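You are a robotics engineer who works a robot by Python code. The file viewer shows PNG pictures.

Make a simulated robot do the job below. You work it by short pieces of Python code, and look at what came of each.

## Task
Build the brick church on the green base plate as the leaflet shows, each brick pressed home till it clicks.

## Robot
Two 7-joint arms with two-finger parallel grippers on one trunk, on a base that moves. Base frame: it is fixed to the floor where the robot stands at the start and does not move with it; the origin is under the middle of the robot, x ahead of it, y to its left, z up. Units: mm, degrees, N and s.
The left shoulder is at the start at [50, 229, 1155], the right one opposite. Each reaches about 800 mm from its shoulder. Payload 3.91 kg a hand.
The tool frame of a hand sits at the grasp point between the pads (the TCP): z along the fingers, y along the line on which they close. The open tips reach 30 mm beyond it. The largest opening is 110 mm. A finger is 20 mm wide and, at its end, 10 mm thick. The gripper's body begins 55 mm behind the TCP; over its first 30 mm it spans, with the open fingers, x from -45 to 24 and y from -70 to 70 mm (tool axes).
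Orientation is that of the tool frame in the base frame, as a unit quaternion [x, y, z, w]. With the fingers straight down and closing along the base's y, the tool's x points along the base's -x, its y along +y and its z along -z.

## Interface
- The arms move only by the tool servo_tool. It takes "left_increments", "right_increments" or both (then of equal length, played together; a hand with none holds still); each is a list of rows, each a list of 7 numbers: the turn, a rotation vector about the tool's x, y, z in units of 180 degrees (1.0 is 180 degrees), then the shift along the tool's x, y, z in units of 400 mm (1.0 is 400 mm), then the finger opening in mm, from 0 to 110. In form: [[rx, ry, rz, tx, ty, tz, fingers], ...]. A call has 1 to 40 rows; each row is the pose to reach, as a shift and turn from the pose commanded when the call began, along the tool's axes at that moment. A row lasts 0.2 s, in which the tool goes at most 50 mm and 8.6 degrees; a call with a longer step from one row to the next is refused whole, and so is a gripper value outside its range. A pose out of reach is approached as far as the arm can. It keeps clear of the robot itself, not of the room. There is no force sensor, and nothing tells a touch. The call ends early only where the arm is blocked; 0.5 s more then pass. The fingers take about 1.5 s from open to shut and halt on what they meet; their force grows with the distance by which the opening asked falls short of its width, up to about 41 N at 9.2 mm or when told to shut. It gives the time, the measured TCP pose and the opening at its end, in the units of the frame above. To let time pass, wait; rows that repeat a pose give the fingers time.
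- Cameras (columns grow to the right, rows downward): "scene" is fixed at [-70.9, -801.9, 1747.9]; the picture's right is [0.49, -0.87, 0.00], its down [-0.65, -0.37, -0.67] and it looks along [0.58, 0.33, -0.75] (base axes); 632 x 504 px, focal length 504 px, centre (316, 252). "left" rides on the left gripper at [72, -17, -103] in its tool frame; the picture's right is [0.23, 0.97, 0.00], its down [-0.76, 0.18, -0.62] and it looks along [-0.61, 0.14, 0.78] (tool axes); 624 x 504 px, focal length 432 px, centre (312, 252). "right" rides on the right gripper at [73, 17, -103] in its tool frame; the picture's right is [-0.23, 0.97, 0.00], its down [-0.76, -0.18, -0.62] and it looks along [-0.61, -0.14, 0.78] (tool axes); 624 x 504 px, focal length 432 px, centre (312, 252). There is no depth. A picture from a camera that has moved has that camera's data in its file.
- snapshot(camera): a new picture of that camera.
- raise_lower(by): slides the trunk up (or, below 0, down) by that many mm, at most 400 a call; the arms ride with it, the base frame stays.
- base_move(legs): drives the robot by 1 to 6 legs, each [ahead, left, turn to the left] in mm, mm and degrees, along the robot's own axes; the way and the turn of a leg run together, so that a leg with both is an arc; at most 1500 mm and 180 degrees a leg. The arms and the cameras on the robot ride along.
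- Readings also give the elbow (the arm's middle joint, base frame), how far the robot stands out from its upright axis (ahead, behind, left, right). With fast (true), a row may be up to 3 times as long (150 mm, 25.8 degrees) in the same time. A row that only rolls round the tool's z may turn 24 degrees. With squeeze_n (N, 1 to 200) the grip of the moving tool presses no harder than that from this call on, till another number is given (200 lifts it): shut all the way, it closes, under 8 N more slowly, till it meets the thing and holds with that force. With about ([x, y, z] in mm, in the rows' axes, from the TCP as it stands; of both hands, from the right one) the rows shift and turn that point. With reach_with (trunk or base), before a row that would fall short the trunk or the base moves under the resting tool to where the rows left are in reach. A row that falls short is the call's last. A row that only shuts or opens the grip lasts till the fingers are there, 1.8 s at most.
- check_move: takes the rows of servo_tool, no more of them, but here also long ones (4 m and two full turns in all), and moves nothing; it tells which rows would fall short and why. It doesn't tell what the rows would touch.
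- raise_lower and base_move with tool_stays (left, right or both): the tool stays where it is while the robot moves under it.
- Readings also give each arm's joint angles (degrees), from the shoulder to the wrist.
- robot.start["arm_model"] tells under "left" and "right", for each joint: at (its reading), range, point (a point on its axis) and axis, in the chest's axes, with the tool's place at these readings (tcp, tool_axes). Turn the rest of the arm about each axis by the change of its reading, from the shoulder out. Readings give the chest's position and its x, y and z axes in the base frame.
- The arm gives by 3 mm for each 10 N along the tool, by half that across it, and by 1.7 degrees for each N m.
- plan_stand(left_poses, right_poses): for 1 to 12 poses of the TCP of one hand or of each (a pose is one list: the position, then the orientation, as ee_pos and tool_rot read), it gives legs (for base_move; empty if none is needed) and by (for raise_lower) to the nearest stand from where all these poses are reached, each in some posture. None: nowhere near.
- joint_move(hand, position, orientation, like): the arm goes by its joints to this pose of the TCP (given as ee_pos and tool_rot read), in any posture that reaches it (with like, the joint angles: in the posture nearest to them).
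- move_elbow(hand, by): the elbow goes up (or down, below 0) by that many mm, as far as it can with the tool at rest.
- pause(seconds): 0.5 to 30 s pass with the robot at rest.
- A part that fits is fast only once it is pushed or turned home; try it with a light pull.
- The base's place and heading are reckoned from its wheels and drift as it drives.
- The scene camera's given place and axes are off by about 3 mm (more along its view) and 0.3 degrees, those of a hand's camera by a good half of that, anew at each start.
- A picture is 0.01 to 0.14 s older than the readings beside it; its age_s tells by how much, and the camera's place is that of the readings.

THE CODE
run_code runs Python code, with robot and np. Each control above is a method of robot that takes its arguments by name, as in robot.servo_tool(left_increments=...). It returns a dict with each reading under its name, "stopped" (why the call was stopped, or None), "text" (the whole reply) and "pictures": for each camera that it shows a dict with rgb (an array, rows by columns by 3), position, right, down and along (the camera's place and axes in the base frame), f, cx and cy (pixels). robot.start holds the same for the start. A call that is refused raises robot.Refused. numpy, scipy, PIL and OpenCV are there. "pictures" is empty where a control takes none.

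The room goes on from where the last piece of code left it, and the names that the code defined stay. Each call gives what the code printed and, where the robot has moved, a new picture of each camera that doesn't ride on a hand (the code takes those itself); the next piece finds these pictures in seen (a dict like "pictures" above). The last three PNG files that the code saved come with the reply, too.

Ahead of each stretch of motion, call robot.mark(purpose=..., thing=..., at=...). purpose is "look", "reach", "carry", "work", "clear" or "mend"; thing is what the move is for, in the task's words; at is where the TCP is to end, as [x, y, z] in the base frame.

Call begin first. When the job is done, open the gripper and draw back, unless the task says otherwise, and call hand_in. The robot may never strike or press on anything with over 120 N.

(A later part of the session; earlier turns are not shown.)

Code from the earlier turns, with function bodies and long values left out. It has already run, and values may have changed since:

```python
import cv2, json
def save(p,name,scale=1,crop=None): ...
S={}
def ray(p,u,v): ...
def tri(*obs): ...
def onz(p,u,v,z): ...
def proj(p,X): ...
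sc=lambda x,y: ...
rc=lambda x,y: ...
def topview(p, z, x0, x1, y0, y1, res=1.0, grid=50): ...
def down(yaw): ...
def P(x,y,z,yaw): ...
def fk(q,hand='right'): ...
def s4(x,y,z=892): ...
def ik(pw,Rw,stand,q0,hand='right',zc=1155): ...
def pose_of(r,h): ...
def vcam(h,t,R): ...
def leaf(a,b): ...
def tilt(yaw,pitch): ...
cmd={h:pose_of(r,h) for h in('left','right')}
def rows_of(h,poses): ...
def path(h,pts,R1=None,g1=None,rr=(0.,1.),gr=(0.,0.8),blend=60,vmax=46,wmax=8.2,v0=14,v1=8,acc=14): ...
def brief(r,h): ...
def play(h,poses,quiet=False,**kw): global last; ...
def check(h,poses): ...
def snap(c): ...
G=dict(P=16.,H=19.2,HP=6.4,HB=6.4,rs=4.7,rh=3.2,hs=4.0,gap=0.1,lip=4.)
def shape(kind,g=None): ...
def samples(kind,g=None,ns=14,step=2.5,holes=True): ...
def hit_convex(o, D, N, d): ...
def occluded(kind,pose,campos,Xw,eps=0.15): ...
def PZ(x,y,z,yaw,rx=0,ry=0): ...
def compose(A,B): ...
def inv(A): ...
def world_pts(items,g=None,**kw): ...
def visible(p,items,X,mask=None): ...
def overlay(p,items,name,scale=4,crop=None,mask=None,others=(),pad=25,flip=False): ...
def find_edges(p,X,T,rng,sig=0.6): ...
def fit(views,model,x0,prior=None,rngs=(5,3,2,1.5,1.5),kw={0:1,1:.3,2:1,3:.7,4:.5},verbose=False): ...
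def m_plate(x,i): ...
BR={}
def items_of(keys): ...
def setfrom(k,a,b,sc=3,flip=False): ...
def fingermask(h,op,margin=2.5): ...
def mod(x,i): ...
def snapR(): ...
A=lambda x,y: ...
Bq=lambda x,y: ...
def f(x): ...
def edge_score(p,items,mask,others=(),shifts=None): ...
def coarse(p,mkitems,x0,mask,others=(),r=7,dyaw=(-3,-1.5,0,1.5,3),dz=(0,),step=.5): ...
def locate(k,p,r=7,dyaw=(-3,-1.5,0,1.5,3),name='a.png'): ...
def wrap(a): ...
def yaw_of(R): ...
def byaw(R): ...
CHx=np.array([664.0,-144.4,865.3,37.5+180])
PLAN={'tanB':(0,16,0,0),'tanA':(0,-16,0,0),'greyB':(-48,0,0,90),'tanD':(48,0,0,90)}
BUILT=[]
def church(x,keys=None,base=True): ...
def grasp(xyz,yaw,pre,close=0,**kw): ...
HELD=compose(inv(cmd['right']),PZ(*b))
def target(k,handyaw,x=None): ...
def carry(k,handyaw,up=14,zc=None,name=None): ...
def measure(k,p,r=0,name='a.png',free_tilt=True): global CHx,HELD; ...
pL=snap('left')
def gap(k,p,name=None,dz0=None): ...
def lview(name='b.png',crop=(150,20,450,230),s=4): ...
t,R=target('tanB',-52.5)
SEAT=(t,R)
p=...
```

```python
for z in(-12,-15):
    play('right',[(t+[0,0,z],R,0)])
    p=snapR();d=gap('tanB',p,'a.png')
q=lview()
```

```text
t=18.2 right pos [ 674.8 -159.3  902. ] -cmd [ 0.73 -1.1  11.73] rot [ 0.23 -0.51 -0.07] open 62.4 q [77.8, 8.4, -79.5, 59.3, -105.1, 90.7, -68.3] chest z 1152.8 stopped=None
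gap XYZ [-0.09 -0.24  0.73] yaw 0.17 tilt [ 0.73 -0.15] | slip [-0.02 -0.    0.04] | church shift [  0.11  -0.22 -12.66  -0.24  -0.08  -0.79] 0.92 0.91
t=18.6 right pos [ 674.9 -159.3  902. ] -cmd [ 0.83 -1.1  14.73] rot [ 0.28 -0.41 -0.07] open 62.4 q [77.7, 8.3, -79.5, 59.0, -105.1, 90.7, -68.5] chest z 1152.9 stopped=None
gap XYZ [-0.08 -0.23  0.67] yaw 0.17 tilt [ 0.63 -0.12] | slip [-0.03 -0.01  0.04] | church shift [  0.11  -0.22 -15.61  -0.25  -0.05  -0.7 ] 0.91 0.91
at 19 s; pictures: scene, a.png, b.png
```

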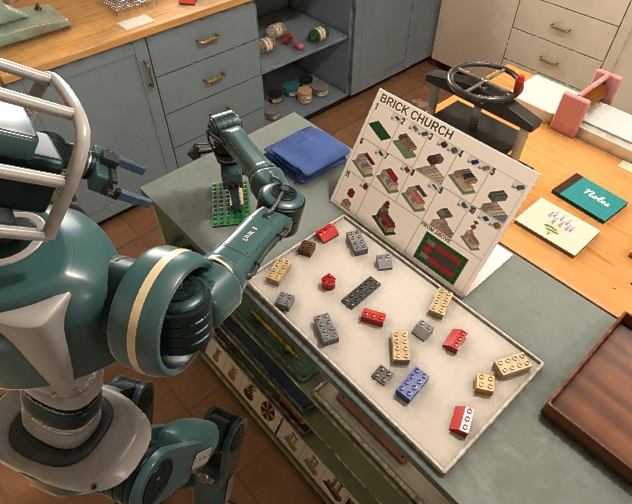

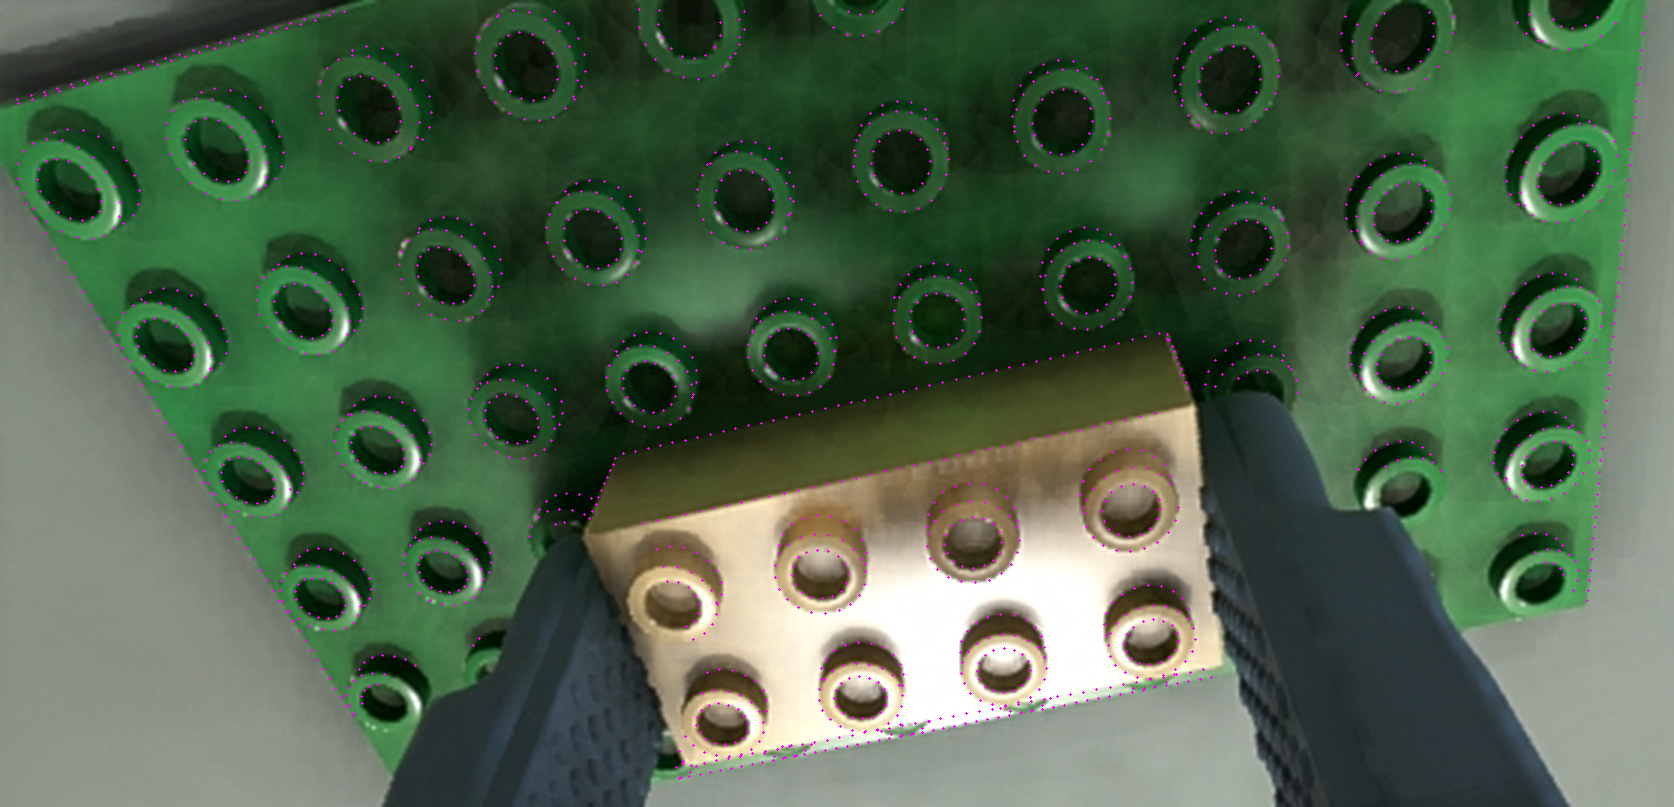

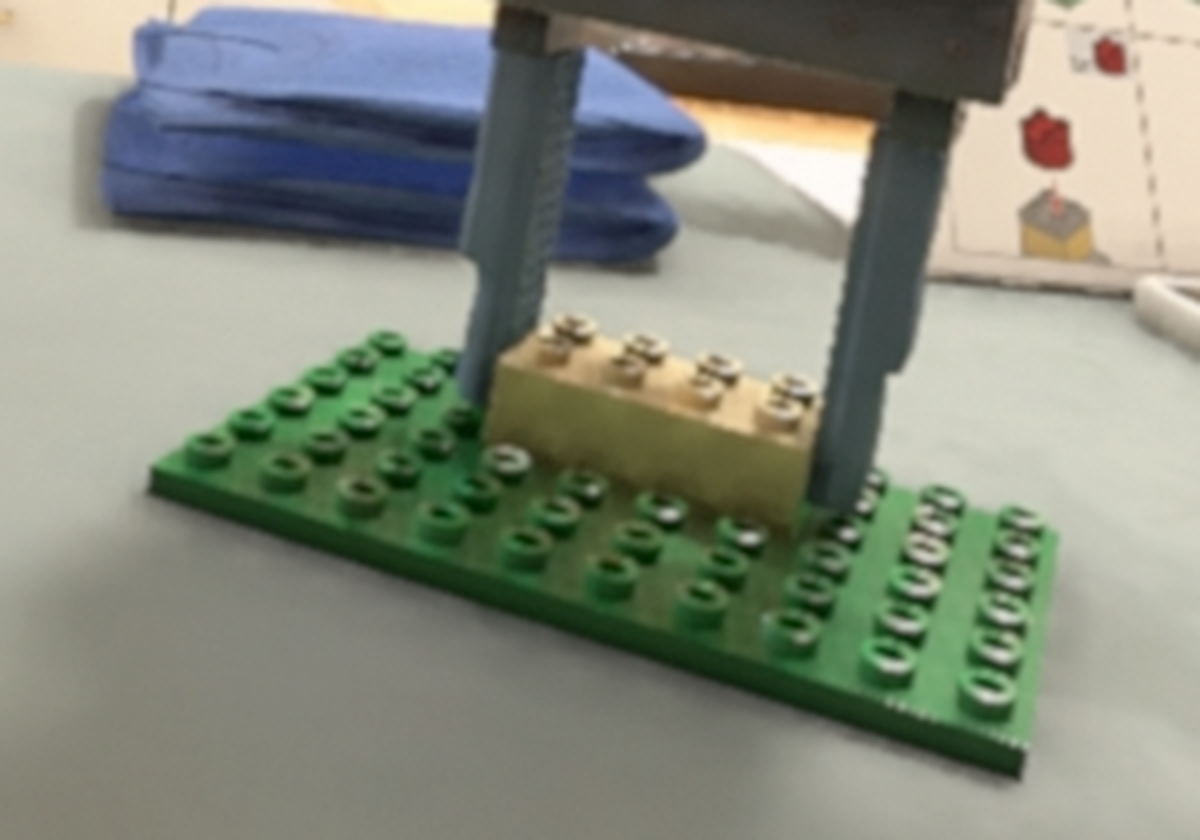

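```python
robot.mark(purpose='work',thing='tan 2x4 brick: light pull to check',at=[float(v) for v in t+[0,0,3]])
play('right',[(t+[0,0,z],R,0) for z in(-6,0,3)])
p=snapR();d=gap('tanB',p,'a.png');q=lview()
```

```text
t=19.5 right pos [ 674.8 -158.1  905.7] -cmd [0.73 0.1  0.43] rot [ 0.03 -0.15  0.23] open 62.4 q [78.2, 8.5, -79.5, 59.5, -104.6, 91.4, -68.5] chest z 1152.5 stopped=None
gap XYZ [-0.1  -0.24  0.63] yaw 0.17 tilt [ 0.51 -0.12] | slip [-0.01 -0.01  0.08] | church shift [ 0.12 -0.23  2.45 -0.25  0.   -0.58] 0.91 0.93
at 20 s; pictures: scene, a.png, b.png
```

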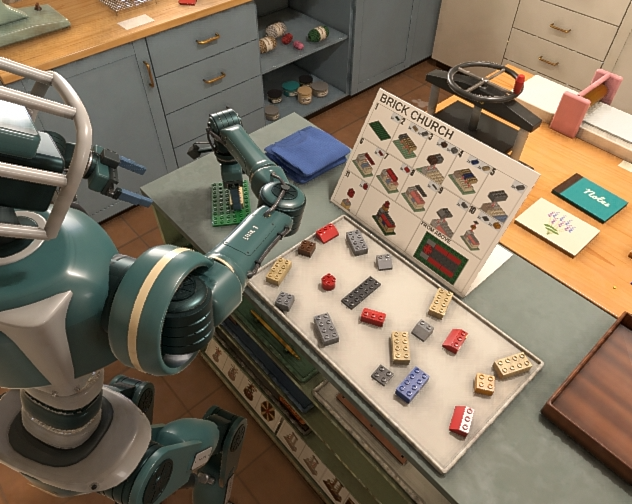

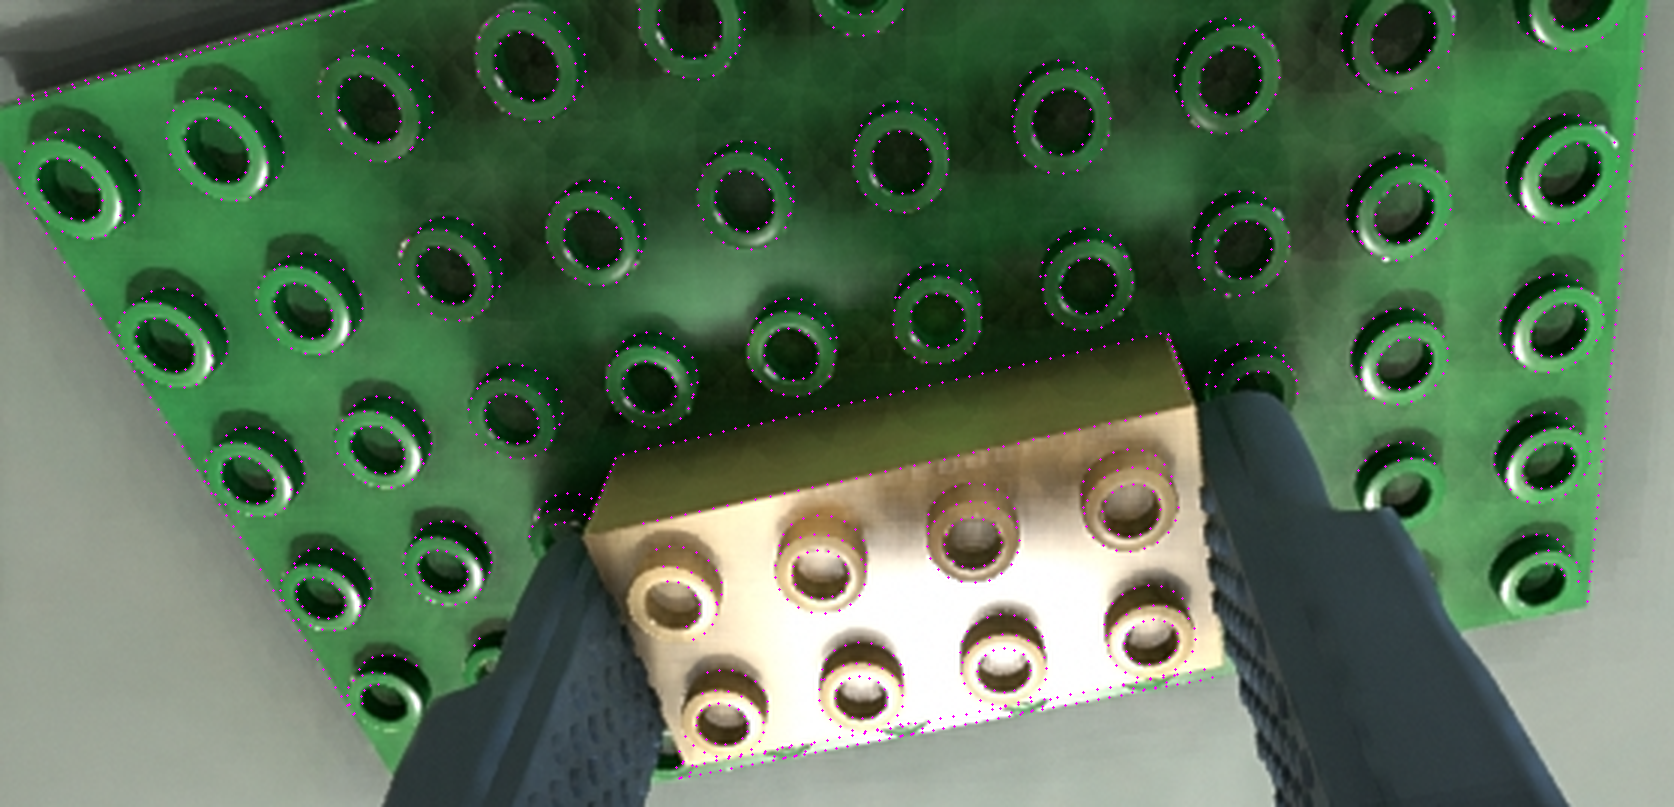

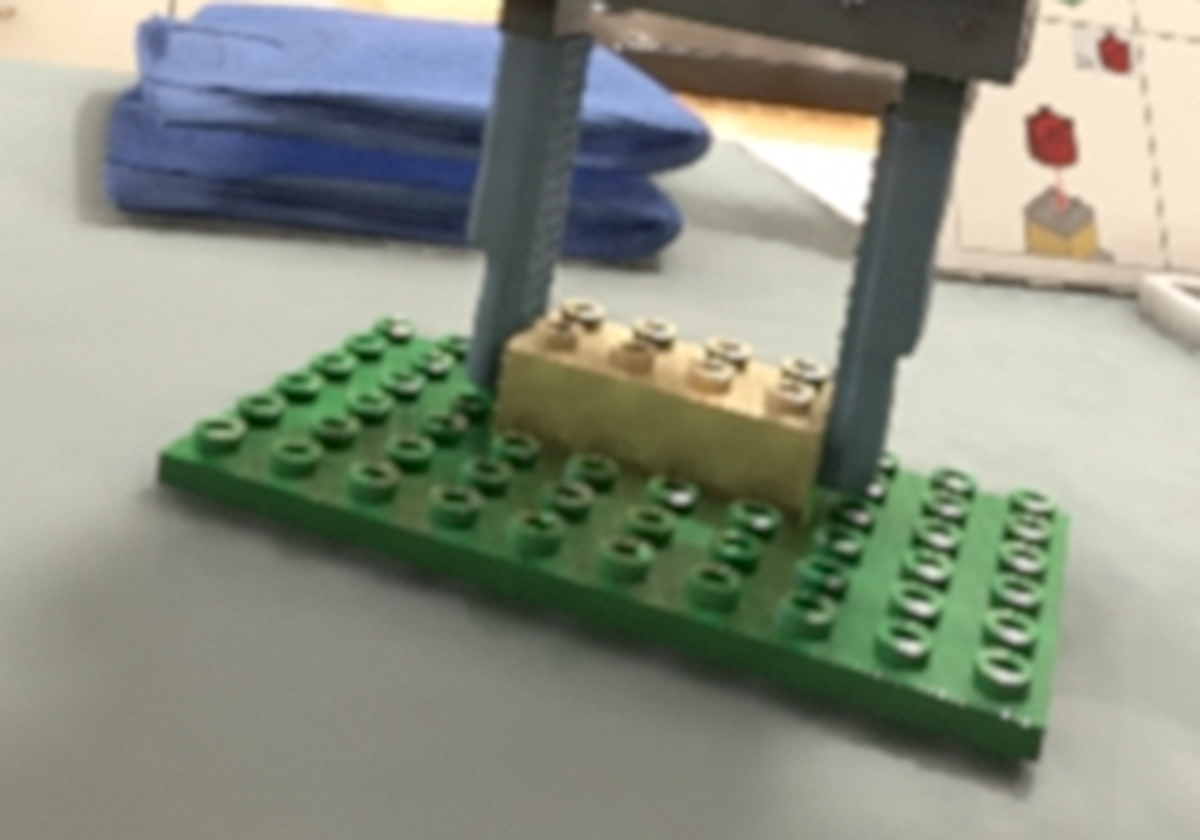

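```python
def release(k,op,zdown,lift=28,name=None):
    t,R=SEAT
    robot.mark(purpose='clear',thing=name or k,at=[float(v) for v in t+[0,0,lift]])
    pl=[(t+[0,0,zdown],R,0),(t+[0,0,zdown],R,op)]+[(t+[0,0,z],R,op) for z in(6,16,lift)]
    play('right',pl)
    if k not in BUILT: BUILT.append(k)
def survey(p,name='a.png',r=0):
    global CHx
    mk=fingermask('right',p['op']);x=CHx.copy()
    if r: x=coarse(p,church,x,mk,r=r,dyaw=(-1,0,1),dz=(-1,0,1),step=.7)
    x,info=fit([(p,mk,[])],lambda x,i:(church(x),G),x,rngs=(3,2,1.5,1.2))
    print('church',x,'change',x-CHx,info);CHx=x
    if name: overlay(p,church(x),name,3,mask=mk,pad=10)
def reach(k,yaw,op,up=40,tipz=7.5,zc=None,off=(0,0),name=None):
    b=BR[k][1];p0=cmd['right'][0];g=np.array([b[0]+off[0],b[1]+off[1],b[2]+tipz+30]);zc=zc or max(p0[2]+28,g[2]+up+25)
    robot.mark(purpose='reach',thing=name or k,at=[float(v) for v in g])
    pl=path('right',[np.r_[p0[:2],zc],np.r_[g[:2],zc],g+[0,0,up]],down(yaw),op,rr=(.04,.92),blend=35,v0=14,v1=7)
    c=check('right',pl)
    if 'every row' not in c: print(c);raise RuntimeError('reach')
    return play('right',pl)
release('tanB',76,0.3,name='tan 2x4 brick (step 2)')
p=snapR();survey(p,'b.png')
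reach('tanA',BR['tanA'][1][3]-90,78,name='second tan 2x4 brick (step 2)')
p=snapR();b=locate('tanA',p)
```

```text
t=21.1 right pos [ 674.6 -158.7  931.8] -cmd [ 0.53 -0.5   1.53] rot [ 0.03 -0.15  0.23] open 76.2 q [80.4, 8.7, -78.6, 60.5, -103.3, 93.7, -67.9] chest z 1152.7 stopped=None
church [ 664.81 -145.75  864.92  217.83] change [ 0.39 -0.23 -0.43 -0.16] {'n': 1398, 'med': 0.21, 'inl': 0.87}
t=23.4 right pos [ 523.4 -379.2  941. ] -cmd [-0.83 -1.11 -1.1 ] rot [-0.25  0.07 -0.2 ] open 77.2 q [68.3, 58.2, -69.5, 122.5, -98.5, 97.9, -21.8] chest z 1153.8 stopped=None
tanA [ 523.79 -378.4   865.13    3.82] moved [-0.44 -0.31  0.53  0.54] {'n': 299, 'med': 0.15, 'inl': 0.94}
at 23 s; pictures: scene, b.png, a.png
```

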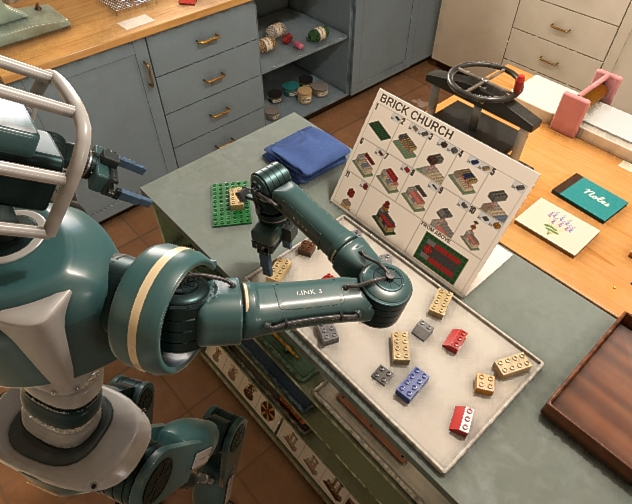

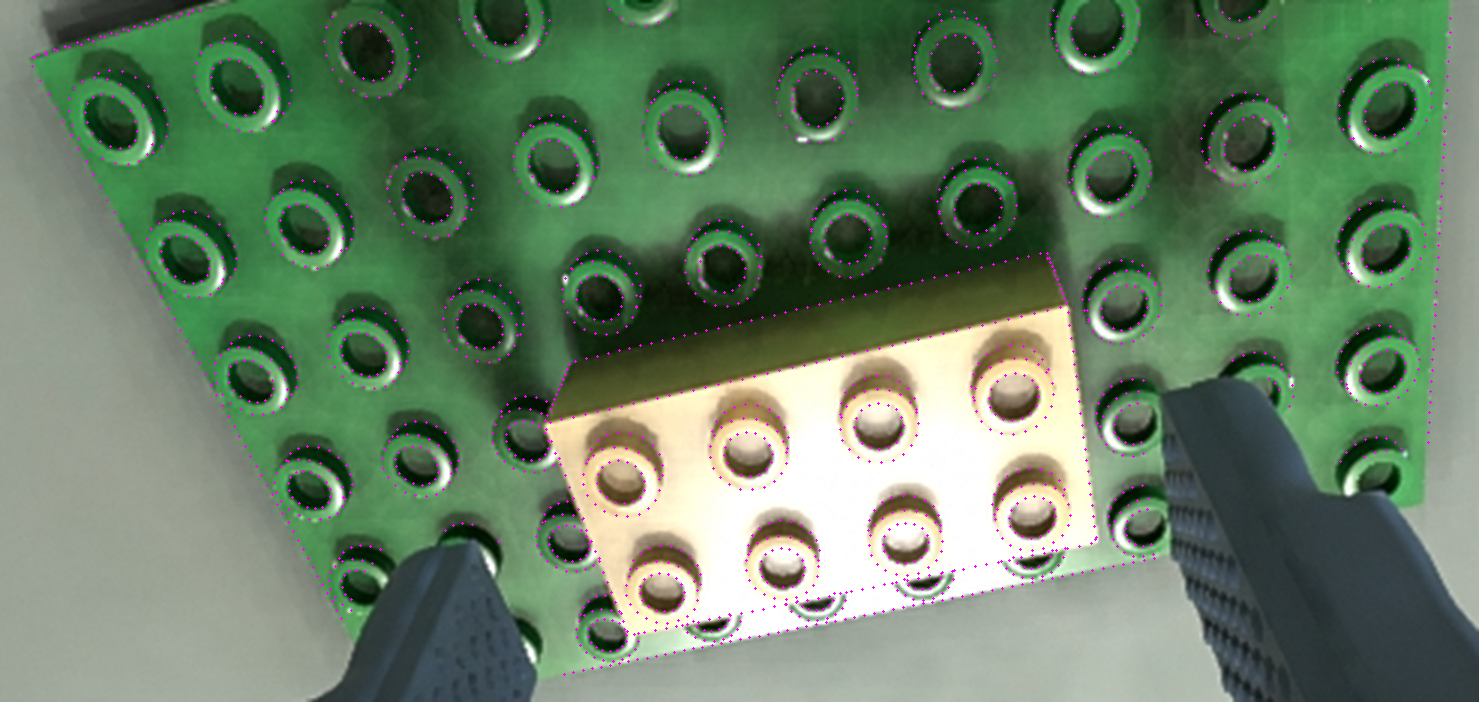

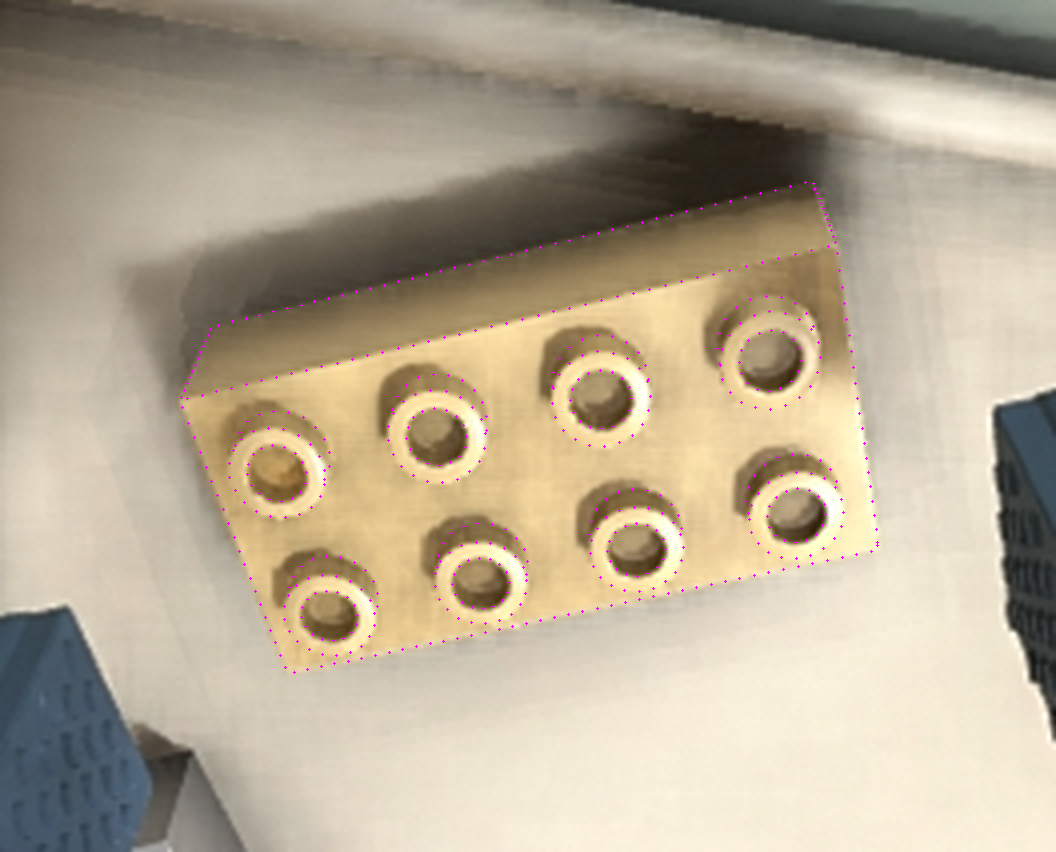

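```python
def pick(k,yaw,pre,tipz=7.5,off=(0,0),**kw):
    global HELD
    b=BR[k][1]
    grasp([b[0]+off[0],b[1]+off[1],b[2]+tipz+30],yaw,pre,**kw)
    HELD=compose(inv(cmd['right']),PZ(*b))
def carry(k,handyaw,up=14,off=(0,0),zc=None,name=None):
    t,R=target(k,handyaw);p0=cmd['right'][0];zc=zc or max(p0[2]+55,t[2]+up+45)
    robot.mark(purpose='carry',thing=name or k,at=[float(v) for v in t])
    t=t+PZ(*CHx)[1].apply([off[0],off[1],0])
    pl=path('right',[np.r_[p0[:2],zc],np.r_[t[:2],zc],t+[0,0,up]],R,rr=(.08,.88),blend=30,v0=10,v1=6)
    c=check('right',pl)
    if 'every row' not in c: print(c);raise RuntimeError('reach')
    return play('right',pl)
def show_target(k,yw):
    t,R=target(k,yw);print('to go',t-cmd['right'][0],np.degrees((R*cmd['right'][1].inv()).as_rotvec()))
pick('tanA',b[3]-90,73)
carry('tanA',-52,off=(0,-3),name='second tan 2x4 brick (step 2)')
p=snapR();measure('tanA',p,r=2);show_target('tanA',-52);q=lview()
```

```text
t=25.4 right pos [ 523.1 -379.9  902. ] -cmd [-0.69 -1.5  -0.63] rot [0.32 0.01 0.07] open 62.3 q [63.7, 58.6, -71.9, 121.8, -103.9, 92.7, -23.5] chest z 1153.8 stopped=None
t=28.0 right pos [ 653.3 -131.1  916.7] -cmd [ 0.15 -0.36  0.28] rot [ 0.05 -0.15 -0.19] open 62.3 q [78.1, 5.5, -78.3, 61.2, -105.3, 93.4, -64.1] chest z 1153.8 stopped=None
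held change [0.1  0.03 0.46 0.09 0.29 0.26] {'n': 266, 'med': 0.23, 'inl': 0.89}
church [ 665.58 -145.6   865.06  218.04] change [0.77 0.15 0.14 0.21] {'n': 941, 'med': 0.25, 'inl': 0.87}
to go [  2.26  -2.3  -14.32] [-0.06 -0.38  0.12]
at 28 s; pictures: scene, a.png, b.png
```

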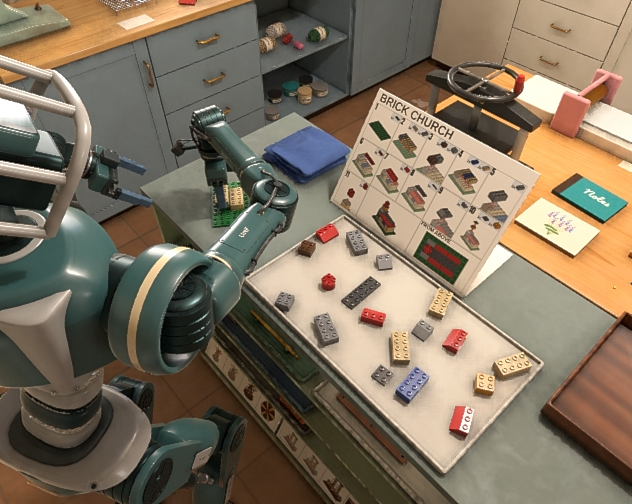

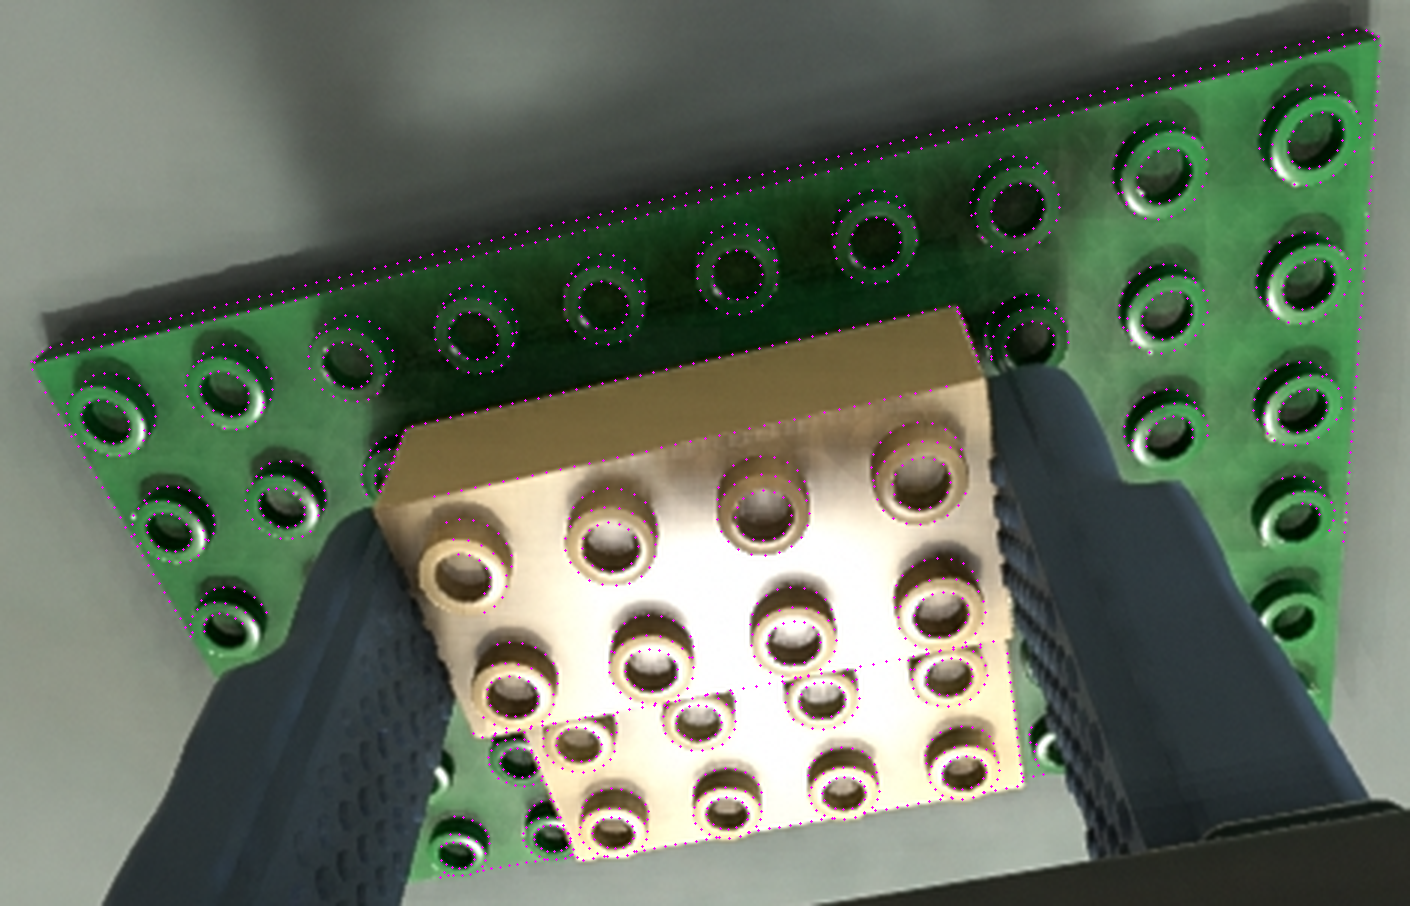

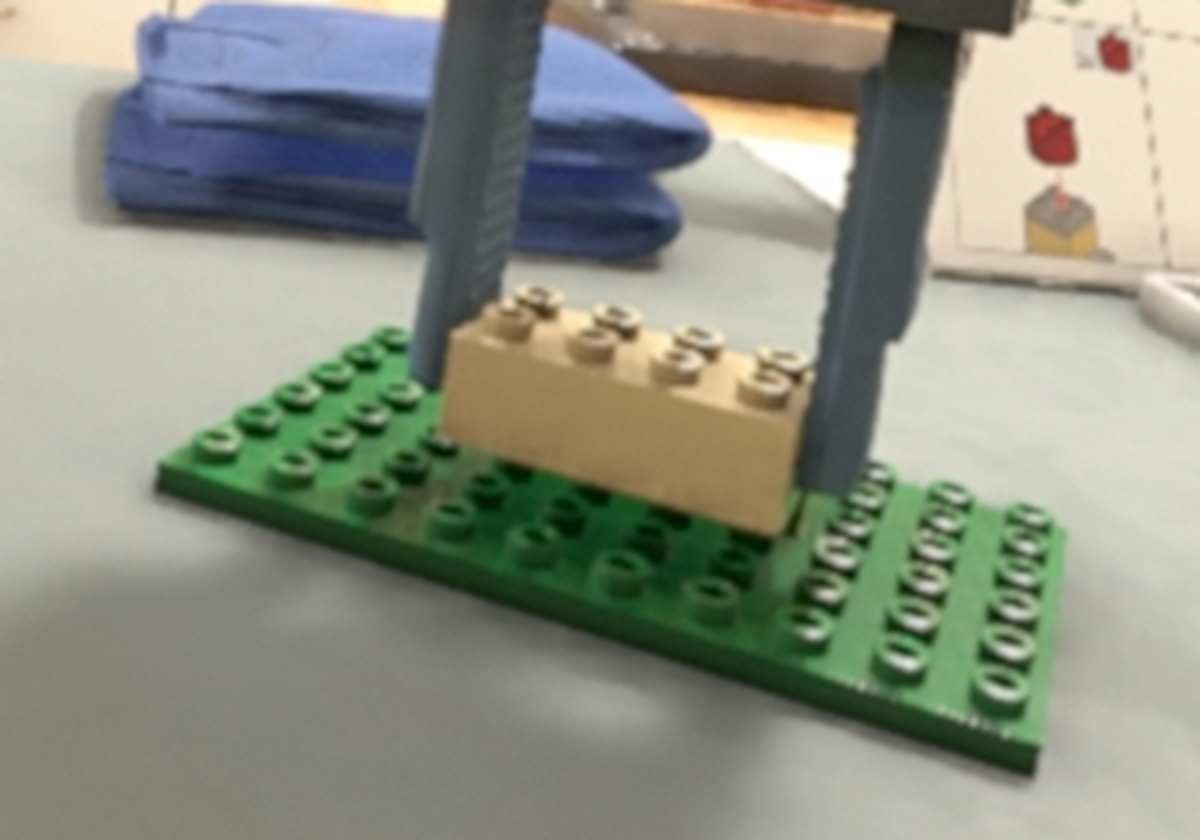

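```python
def measure(k,p,r=0,name='a.png',rh=0):
    global CHx,HELD
    kind=BR[k][0];mk=fingermask('right',p['op']);hp=compose(p['cmd'],HELD)
    mh=lambda x:[(kind,compose(hp,PZ(*x)))]
    x0=np.zeros(4)
    if rh: x0=coarse(p,mh,x0,mk,r=rh,dyaw=(-2,0,2),dz=(-1,0,1))
    x6,info=fit([(p,mk,[])],lambda x,i:(mh(x),G),np.r_[x0,0,0],prior=[3,3,1,3,2,2],rngs=(4,2.5,1.5,1.2))
    xh=x6
    if np.hypot(*x6[4:])<1.0: xh,info=fit([(p,mk,[])],lambda x,i:(mh(x),G),x6[:4],prior=[3,3,1,3],rngs=(1.5,1.2))
    hi=mh(xh);x=CHx.copy()
    if r: x=coarse(p,church,x,mk,hi,r=r,dyaw=(-1,0,1),dz=(-1.5,0,1.5),step=.7)
    x,info2=fit([(p,mk,hi)],lambda x,i:(church(x),G),x,rngs=(3,2,1.5,1.2))
    print('held change',xh,'free tilt',x6[4:],info);print('church',x,'change',x-CHx,info2)
    CHx=x;HELD=compose(inv(p['cmd']),hi[0][1])
    if name: overlay(p,church(x)+hi,name,3,mask=mk,pad=10)
def seat_and_press(k,yw,deep=-15,name=None,pull=2.5,tol=.7,g=0):
    global SEAT
    t,R=target(k,yw);SEAT=(t,R);p0=cmd['right'][0];h=p0[2]-t[2]
    pl=[(np.r_[t[:2]+.25*(p0[:2]-t[:2]),t[2]+max(.72*h,9)],R,g),(t+[0,0,6.5],R,g),(t+[0,0,4],R,g),(t+[0,0,2],R,g)]
    play('right',pl);d=gap(k,snapR())
    if np.hypot(*d[:2])>tol or d[2]>4.6: print('NOT ALIGNED');return False
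    robot.mark(purpose='work',thing=(name or k)+': press home',at=[float(v) for v in t])
    n=int(np.ceil((2-deep)/4));play('right',[(t+[0,0,z],R,g) for z in np.linspace(2,deep,n+1)[1:]]);d=gap(k,snapR(),'a.png')
    if d[2]>1.1: print('NOT HOME');return False
    if pull:
        robot.mark(purpose='work',thing=(name or k)+': light pull to check',at=[float(v) for v in t+[0,0,pull]])
        play('right',[(t+[0,0,z],R,g) for z in(deep/2.5,0,pull)]);d2=gap(k,snapR(),'a.png')
        if d2[2]>d[2]+.5: print('CAME LOOSE');return False
    return True
HELD=compose(inv(cmd['right']),(compose(cmd['right'],HELD)[0],PZ(0,0,0,byaw(compose(cmd['right'],HELD)[1]))[1]))
measure('tanA',p,name=None);show_target('tanA',-52)
ok=seat_and_press('tanA',-52,name='second tan 2x4 brick');q=lview()
```

```text
held change [ 0.09 -0.05  0.07  0.11] free tilt [0.33 0.31] {'n': 267, 'med': 0.24, 'inl': 0.89}
church [ 665.58 -145.6   865.06  218.04] change [ 0. -0. -0.  0.] {'n': 941, 'med': 0.25, 'inl': 0.87}
to go [  2.4   -2.35 -14.39] [-0.    0.    0.01]
t=29.0 right pos [ 655.7 -133.5  905. ] -cmd [ 0.15 -0.4   0.97] rot [ 0.05 -0.15 -0.2 ] open 62.3 q [77.3, 5.6, -78.8, 60.3, -105.9, 92.2, -64.9] chest z 1153.9 stopped=None
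gap XYZ [-0.16 -0.24  3.76] yaw 0.12 tilt [-0.15  0.4 ] | slip [-0.07  0.07  0.07] | church shift [-0.12 -0.34 -1.6  -0.22  0.31 -0.09] 0.9 0.9
t=30.2 right pos [ 655.6 -134.1  902.5] -cmd [ 0.05 -1.   15.47] rot [ 0.   -0.26 -0.05] open 62.3 q [76.9, 5.3, -79.1, 59.7, -106.2, 91.5, -65.2] chest z 1154.8 stopped=None
gap XYZ [-0.15 -0.27  0.18] yaw 0.04 tilt [0.16 0.38] | slip [-0.09  0.06  0.04] | church shift [ -0.11  -0.35 -15.08  -0.2    0.18  -0.36] 0.91 0.9
t=31.1 right pos [ 657.4 -132.4  903.2] -cmd [ 1.85  0.7  -1.33] rot [ 0.05  0.36 -0.05] open 62.3 q [77.3, 5.4, -79.1, 60.0, -105.7, 92.0, -65.0] chest z 1155.2 stopped=None
gap XYZ [-0.15 -0.25  0.18] yaw 0.05 tilt [0.15 0.38] | slip [-0.08  0.04  0.03] | church shift [-0.09 -0.34  2.41 -0.2   0.21 -0.34] 0.91 0.9
at 31 s; pictures: scene, a.png, b.png
```

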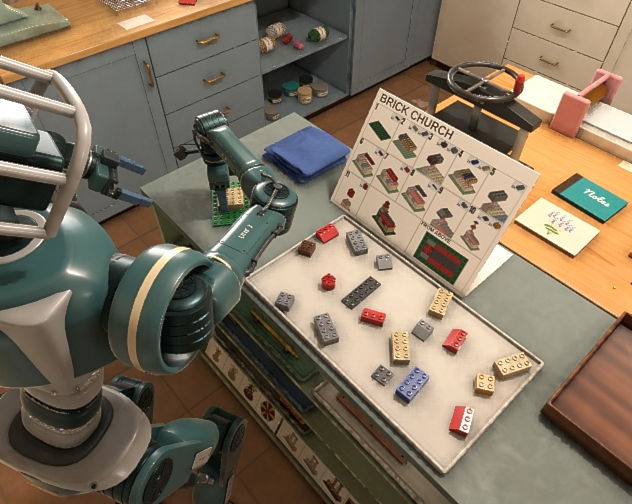

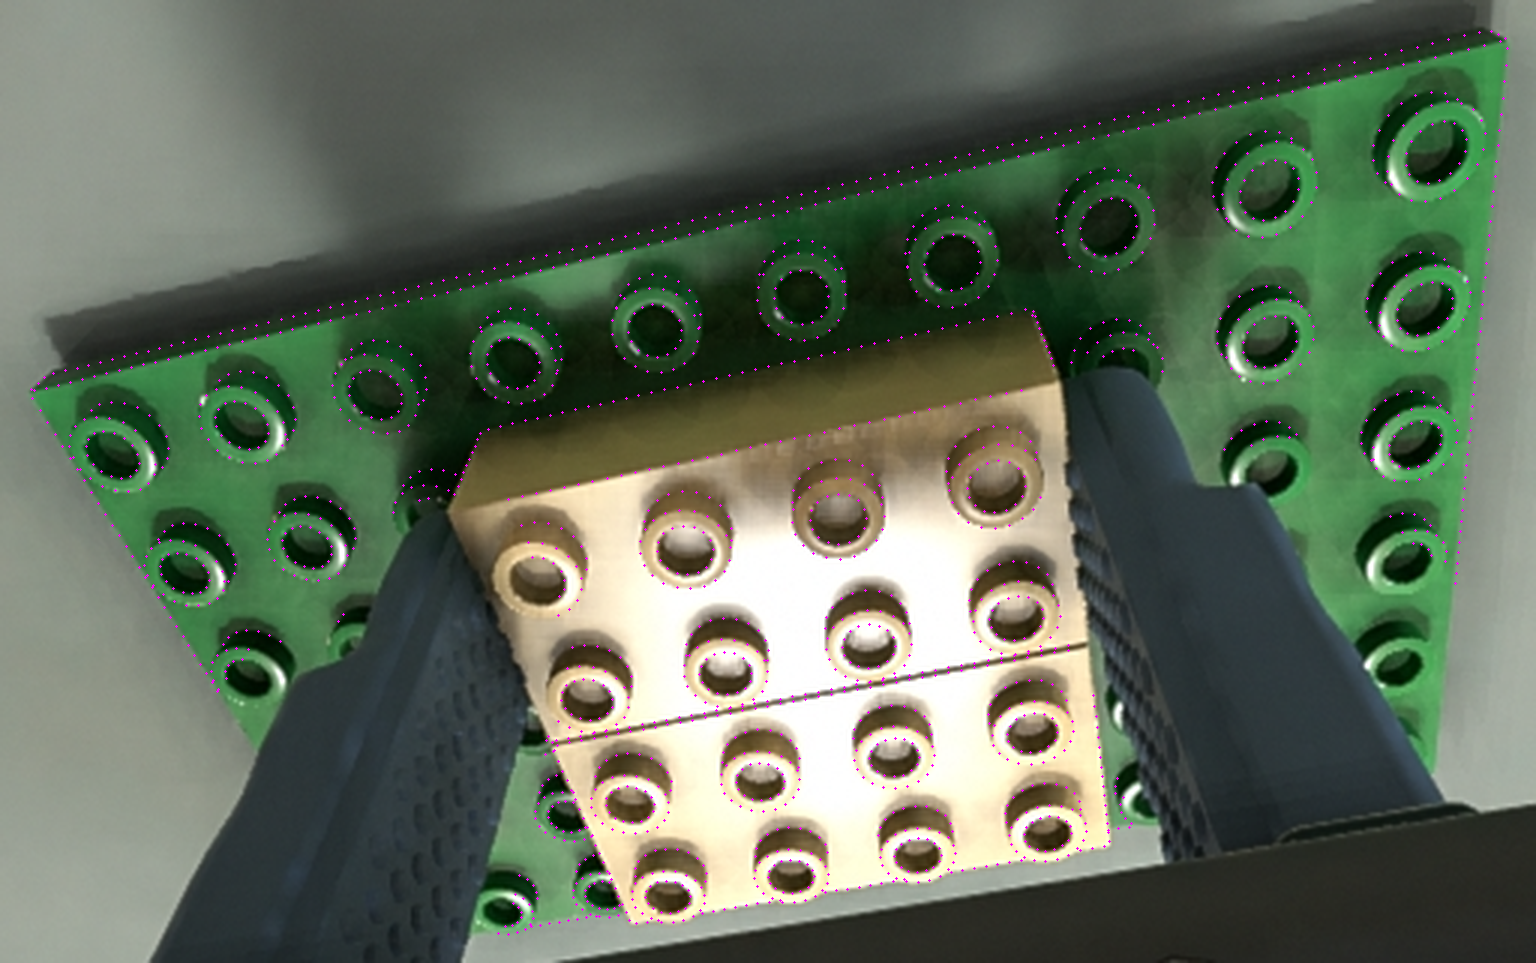

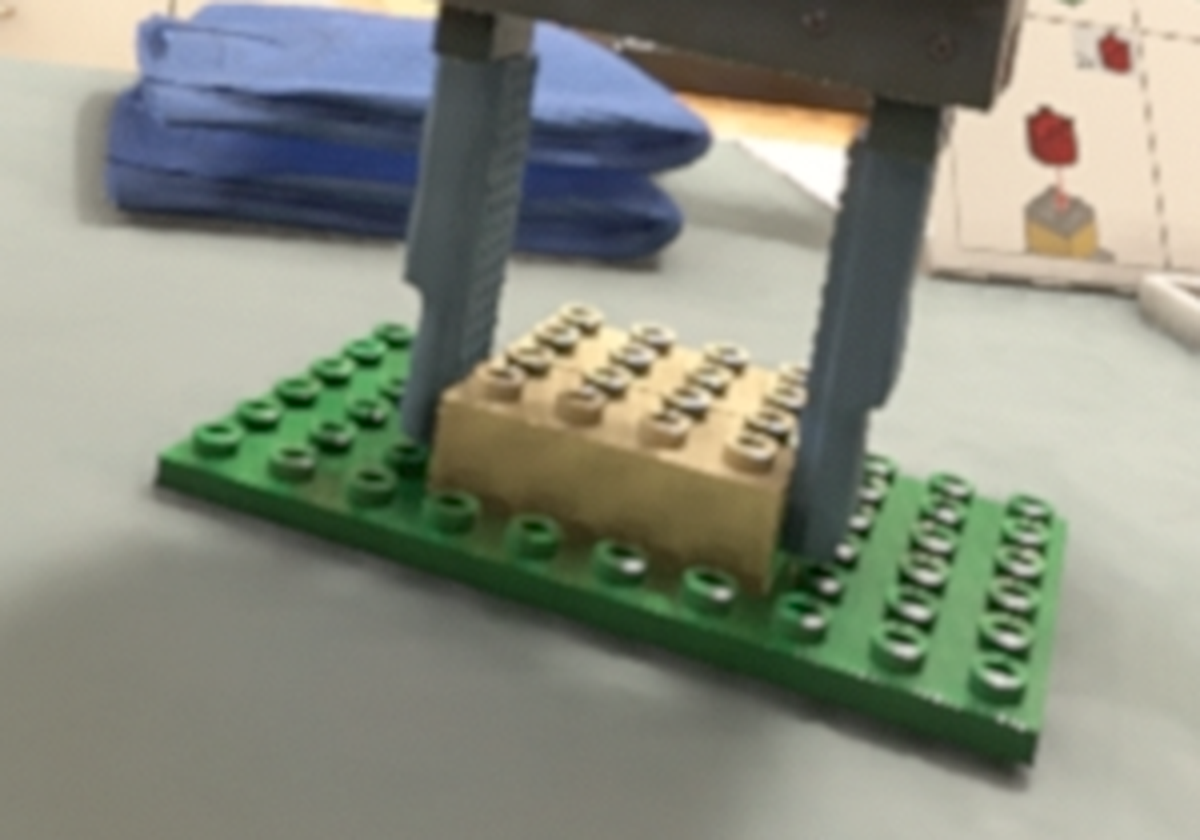

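```python
def footprints(p,xyz,yaw,op,k=None,name='a.png',zs=(0,),scale=3,pad=60):
    """draws where the fingertips will stand"""
    R=down(yaw) if np.isscalar(yaw) else yaw;im=p['rgb'].copy();im=cv2.resize(im,None,fx=scale,fy=scale,interpolation=cv2.INTER_CUBIC);al=[]
    for s in(-1,1):
        for dz in zs:
            q=np.array([[-10,s*op/2,30-dz],[10,s*op/2,30-dz],[10,s*(op/2+10),30-dz],[-10,s*(op/2+10),30-dz]]);uv=proj(p,R.apply(q)+xyz);al.append(uv)
            cv2.polylines(im,[np.round(uv*scale).astype(np.int32)],True,(0,255,255) if dz==0 else (0,120,255),1)
    if k:
        it=items_of([k]);X,T,K=world_pts(it,ns=20,step=1.5);m=visible(p,it,X)
        for q in proj(p,X[m])*scale: cv2.circle(im,(int(q[0]),int(q[1])),1,(255,0,255),-1)
    al=np.vstack(al);x0,y0=np.maximum(al.min(0)-pad,0).astype(int);x1,y1=(al.max(0)+pad).astype(int)
    save(im[y0*scale:y1*scale,x0*scale:x1*scale],name)
release('tanA',76,0.2,name='second tan 2x4 brick (step 2)')
p=snapR();survey(p,None)
mk=fingermask('right',p['op'])
x,info=fit([(p,mk,[])],lambda x,i:(church(x[:4],[])+[(BR[k][0],compose(PZ(*x[:4]),compose(PZ(0,0,x[4+j],0),PZ(*PLAN[k])))) for j,k in enumerate(BUILT)],G),np.r_[CHx,0,0],rngs=(1.5,1.2));print(x,info)
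reach('greyB',BR['greyB'][1][3]-90,76,name='grey 2x4 brick (step 2)')
p=snapR();b=locate('greyB',p,name=None)
footprints(p,b[:3]+[0,0,37.5],b[3]-90,71,'greyB',zs=(0,6),pad=80)
```

```text
t=32.8 right pos [ 656.  -133.3  929.6] -cmd [ 0.45 -0.2  -0.43] rot [ 0.05  0.36 -0.05] open 76.1 q [79.5, 5.8, -78.0, 61.0, -104.3, 94.4, -64.4] chest z 1155.4 stopped=None
church [ 665.55 -145.22  865.49  217.83] change [-0.03  0.37  0.43 -0.21] {'n': 1523, 'med': 0.23, 'inl': 0.89}
[ 665.55 -145.24  865.4   217.83    0.31   -0.04] {'n': 1531, 'med': 0.21, 'inl': 0.9}
t=36.1 right pos [ 687.  -491.8  942.9] -cmd [0.06 0.38 0.8 ] rot [-0.09 -0.21  0.11] open 76.1 q [76.1, 55.6, -73.2, 81.2, -98.6, 93.9, -102.2] chest z 1155.4 stopped=None
greyB [ 687.09 -493.33  864.26   46.15] moved [ 0.15 -1.15 -0.34  0.05] {'n': 317, 'med': 0.18, 'inl': 0.91}
at 36 s; pictures: scene, a.png
```

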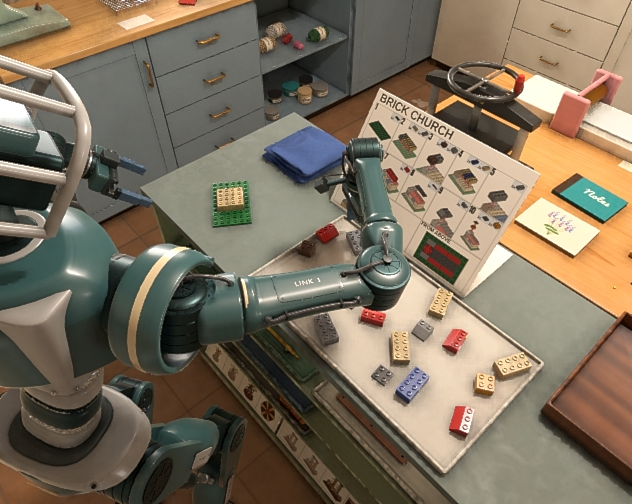

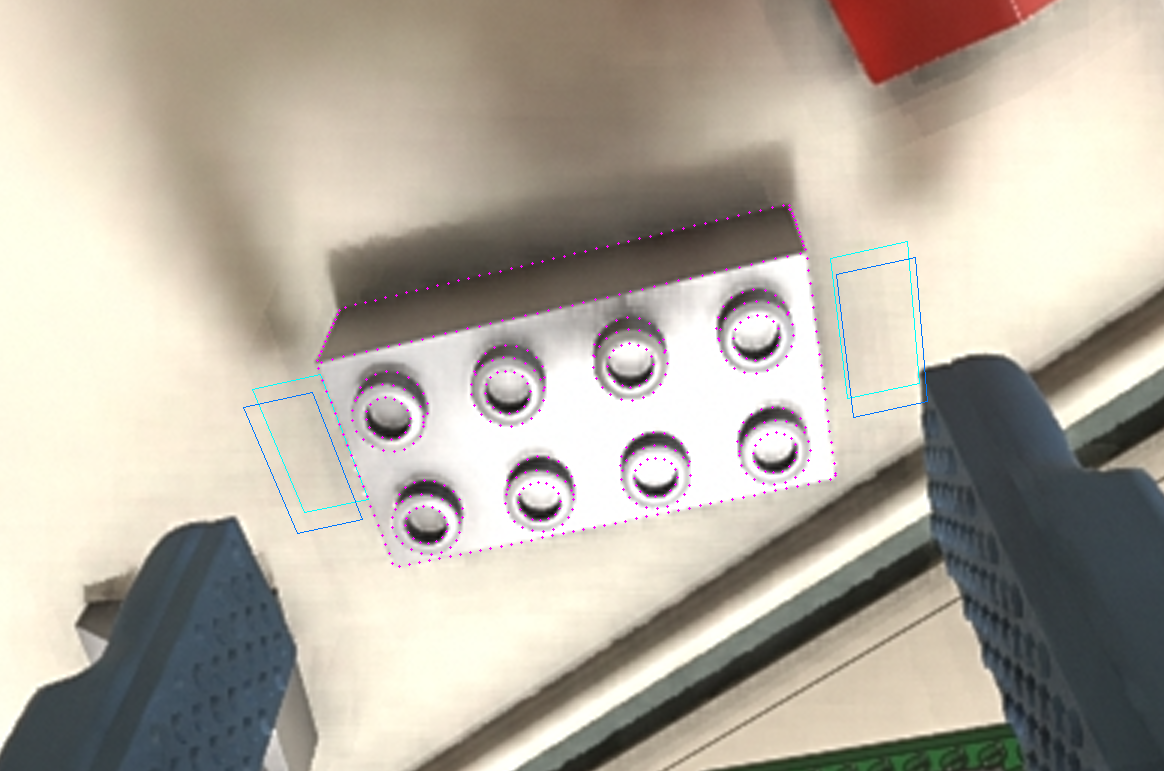

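```python
pick('greyB',b[3]-90,72)
carry('greyB',38,off=(-3,0),name='grey 2x4 brick (step 2)')
p=snapR();measure('greyB',p,r=3);show_target('greyB',38);q=lview()
```

```text
t=38.0 right pos [ 688.1 -492.3  902.1] -cmd [1.01 1.03 0.34] rot [ 0.15  0.06 -0.09] open 62.4 q [72.2, 54.8, -74.4, 79.5, -100.1, 89.0, -103.1] chest z 1155.4 stopped=None
t=41.5 right pos [ 705.3 -113.3  918.7] -cmd [-0.53  0.64  1.71] rot [ 0.11  0.04 -0.02] open 62.4 q [82.9, -7.4, -81.8, 31.0, -101.4, 88.5, -170.1] chest z 1155.4 stopped=None
held change [0.15 0.77 0.77 0.21] free tilt [ 0.07 -0.05] {'n': 276, 'med': 0.22, 'inl': 0.87}
church [ 665.69 -146.35  864.21  217.7 ] change [ 0.14 -1.12 -1.29 -0.12] {'n': 560, 'med': 0.28, 'inl': 0.84}
to go [ -1.46  -2.7  -16.06] [ 0.   -0.   -0.33]
at 41 s; pictures: scene, a.png, b.png
```

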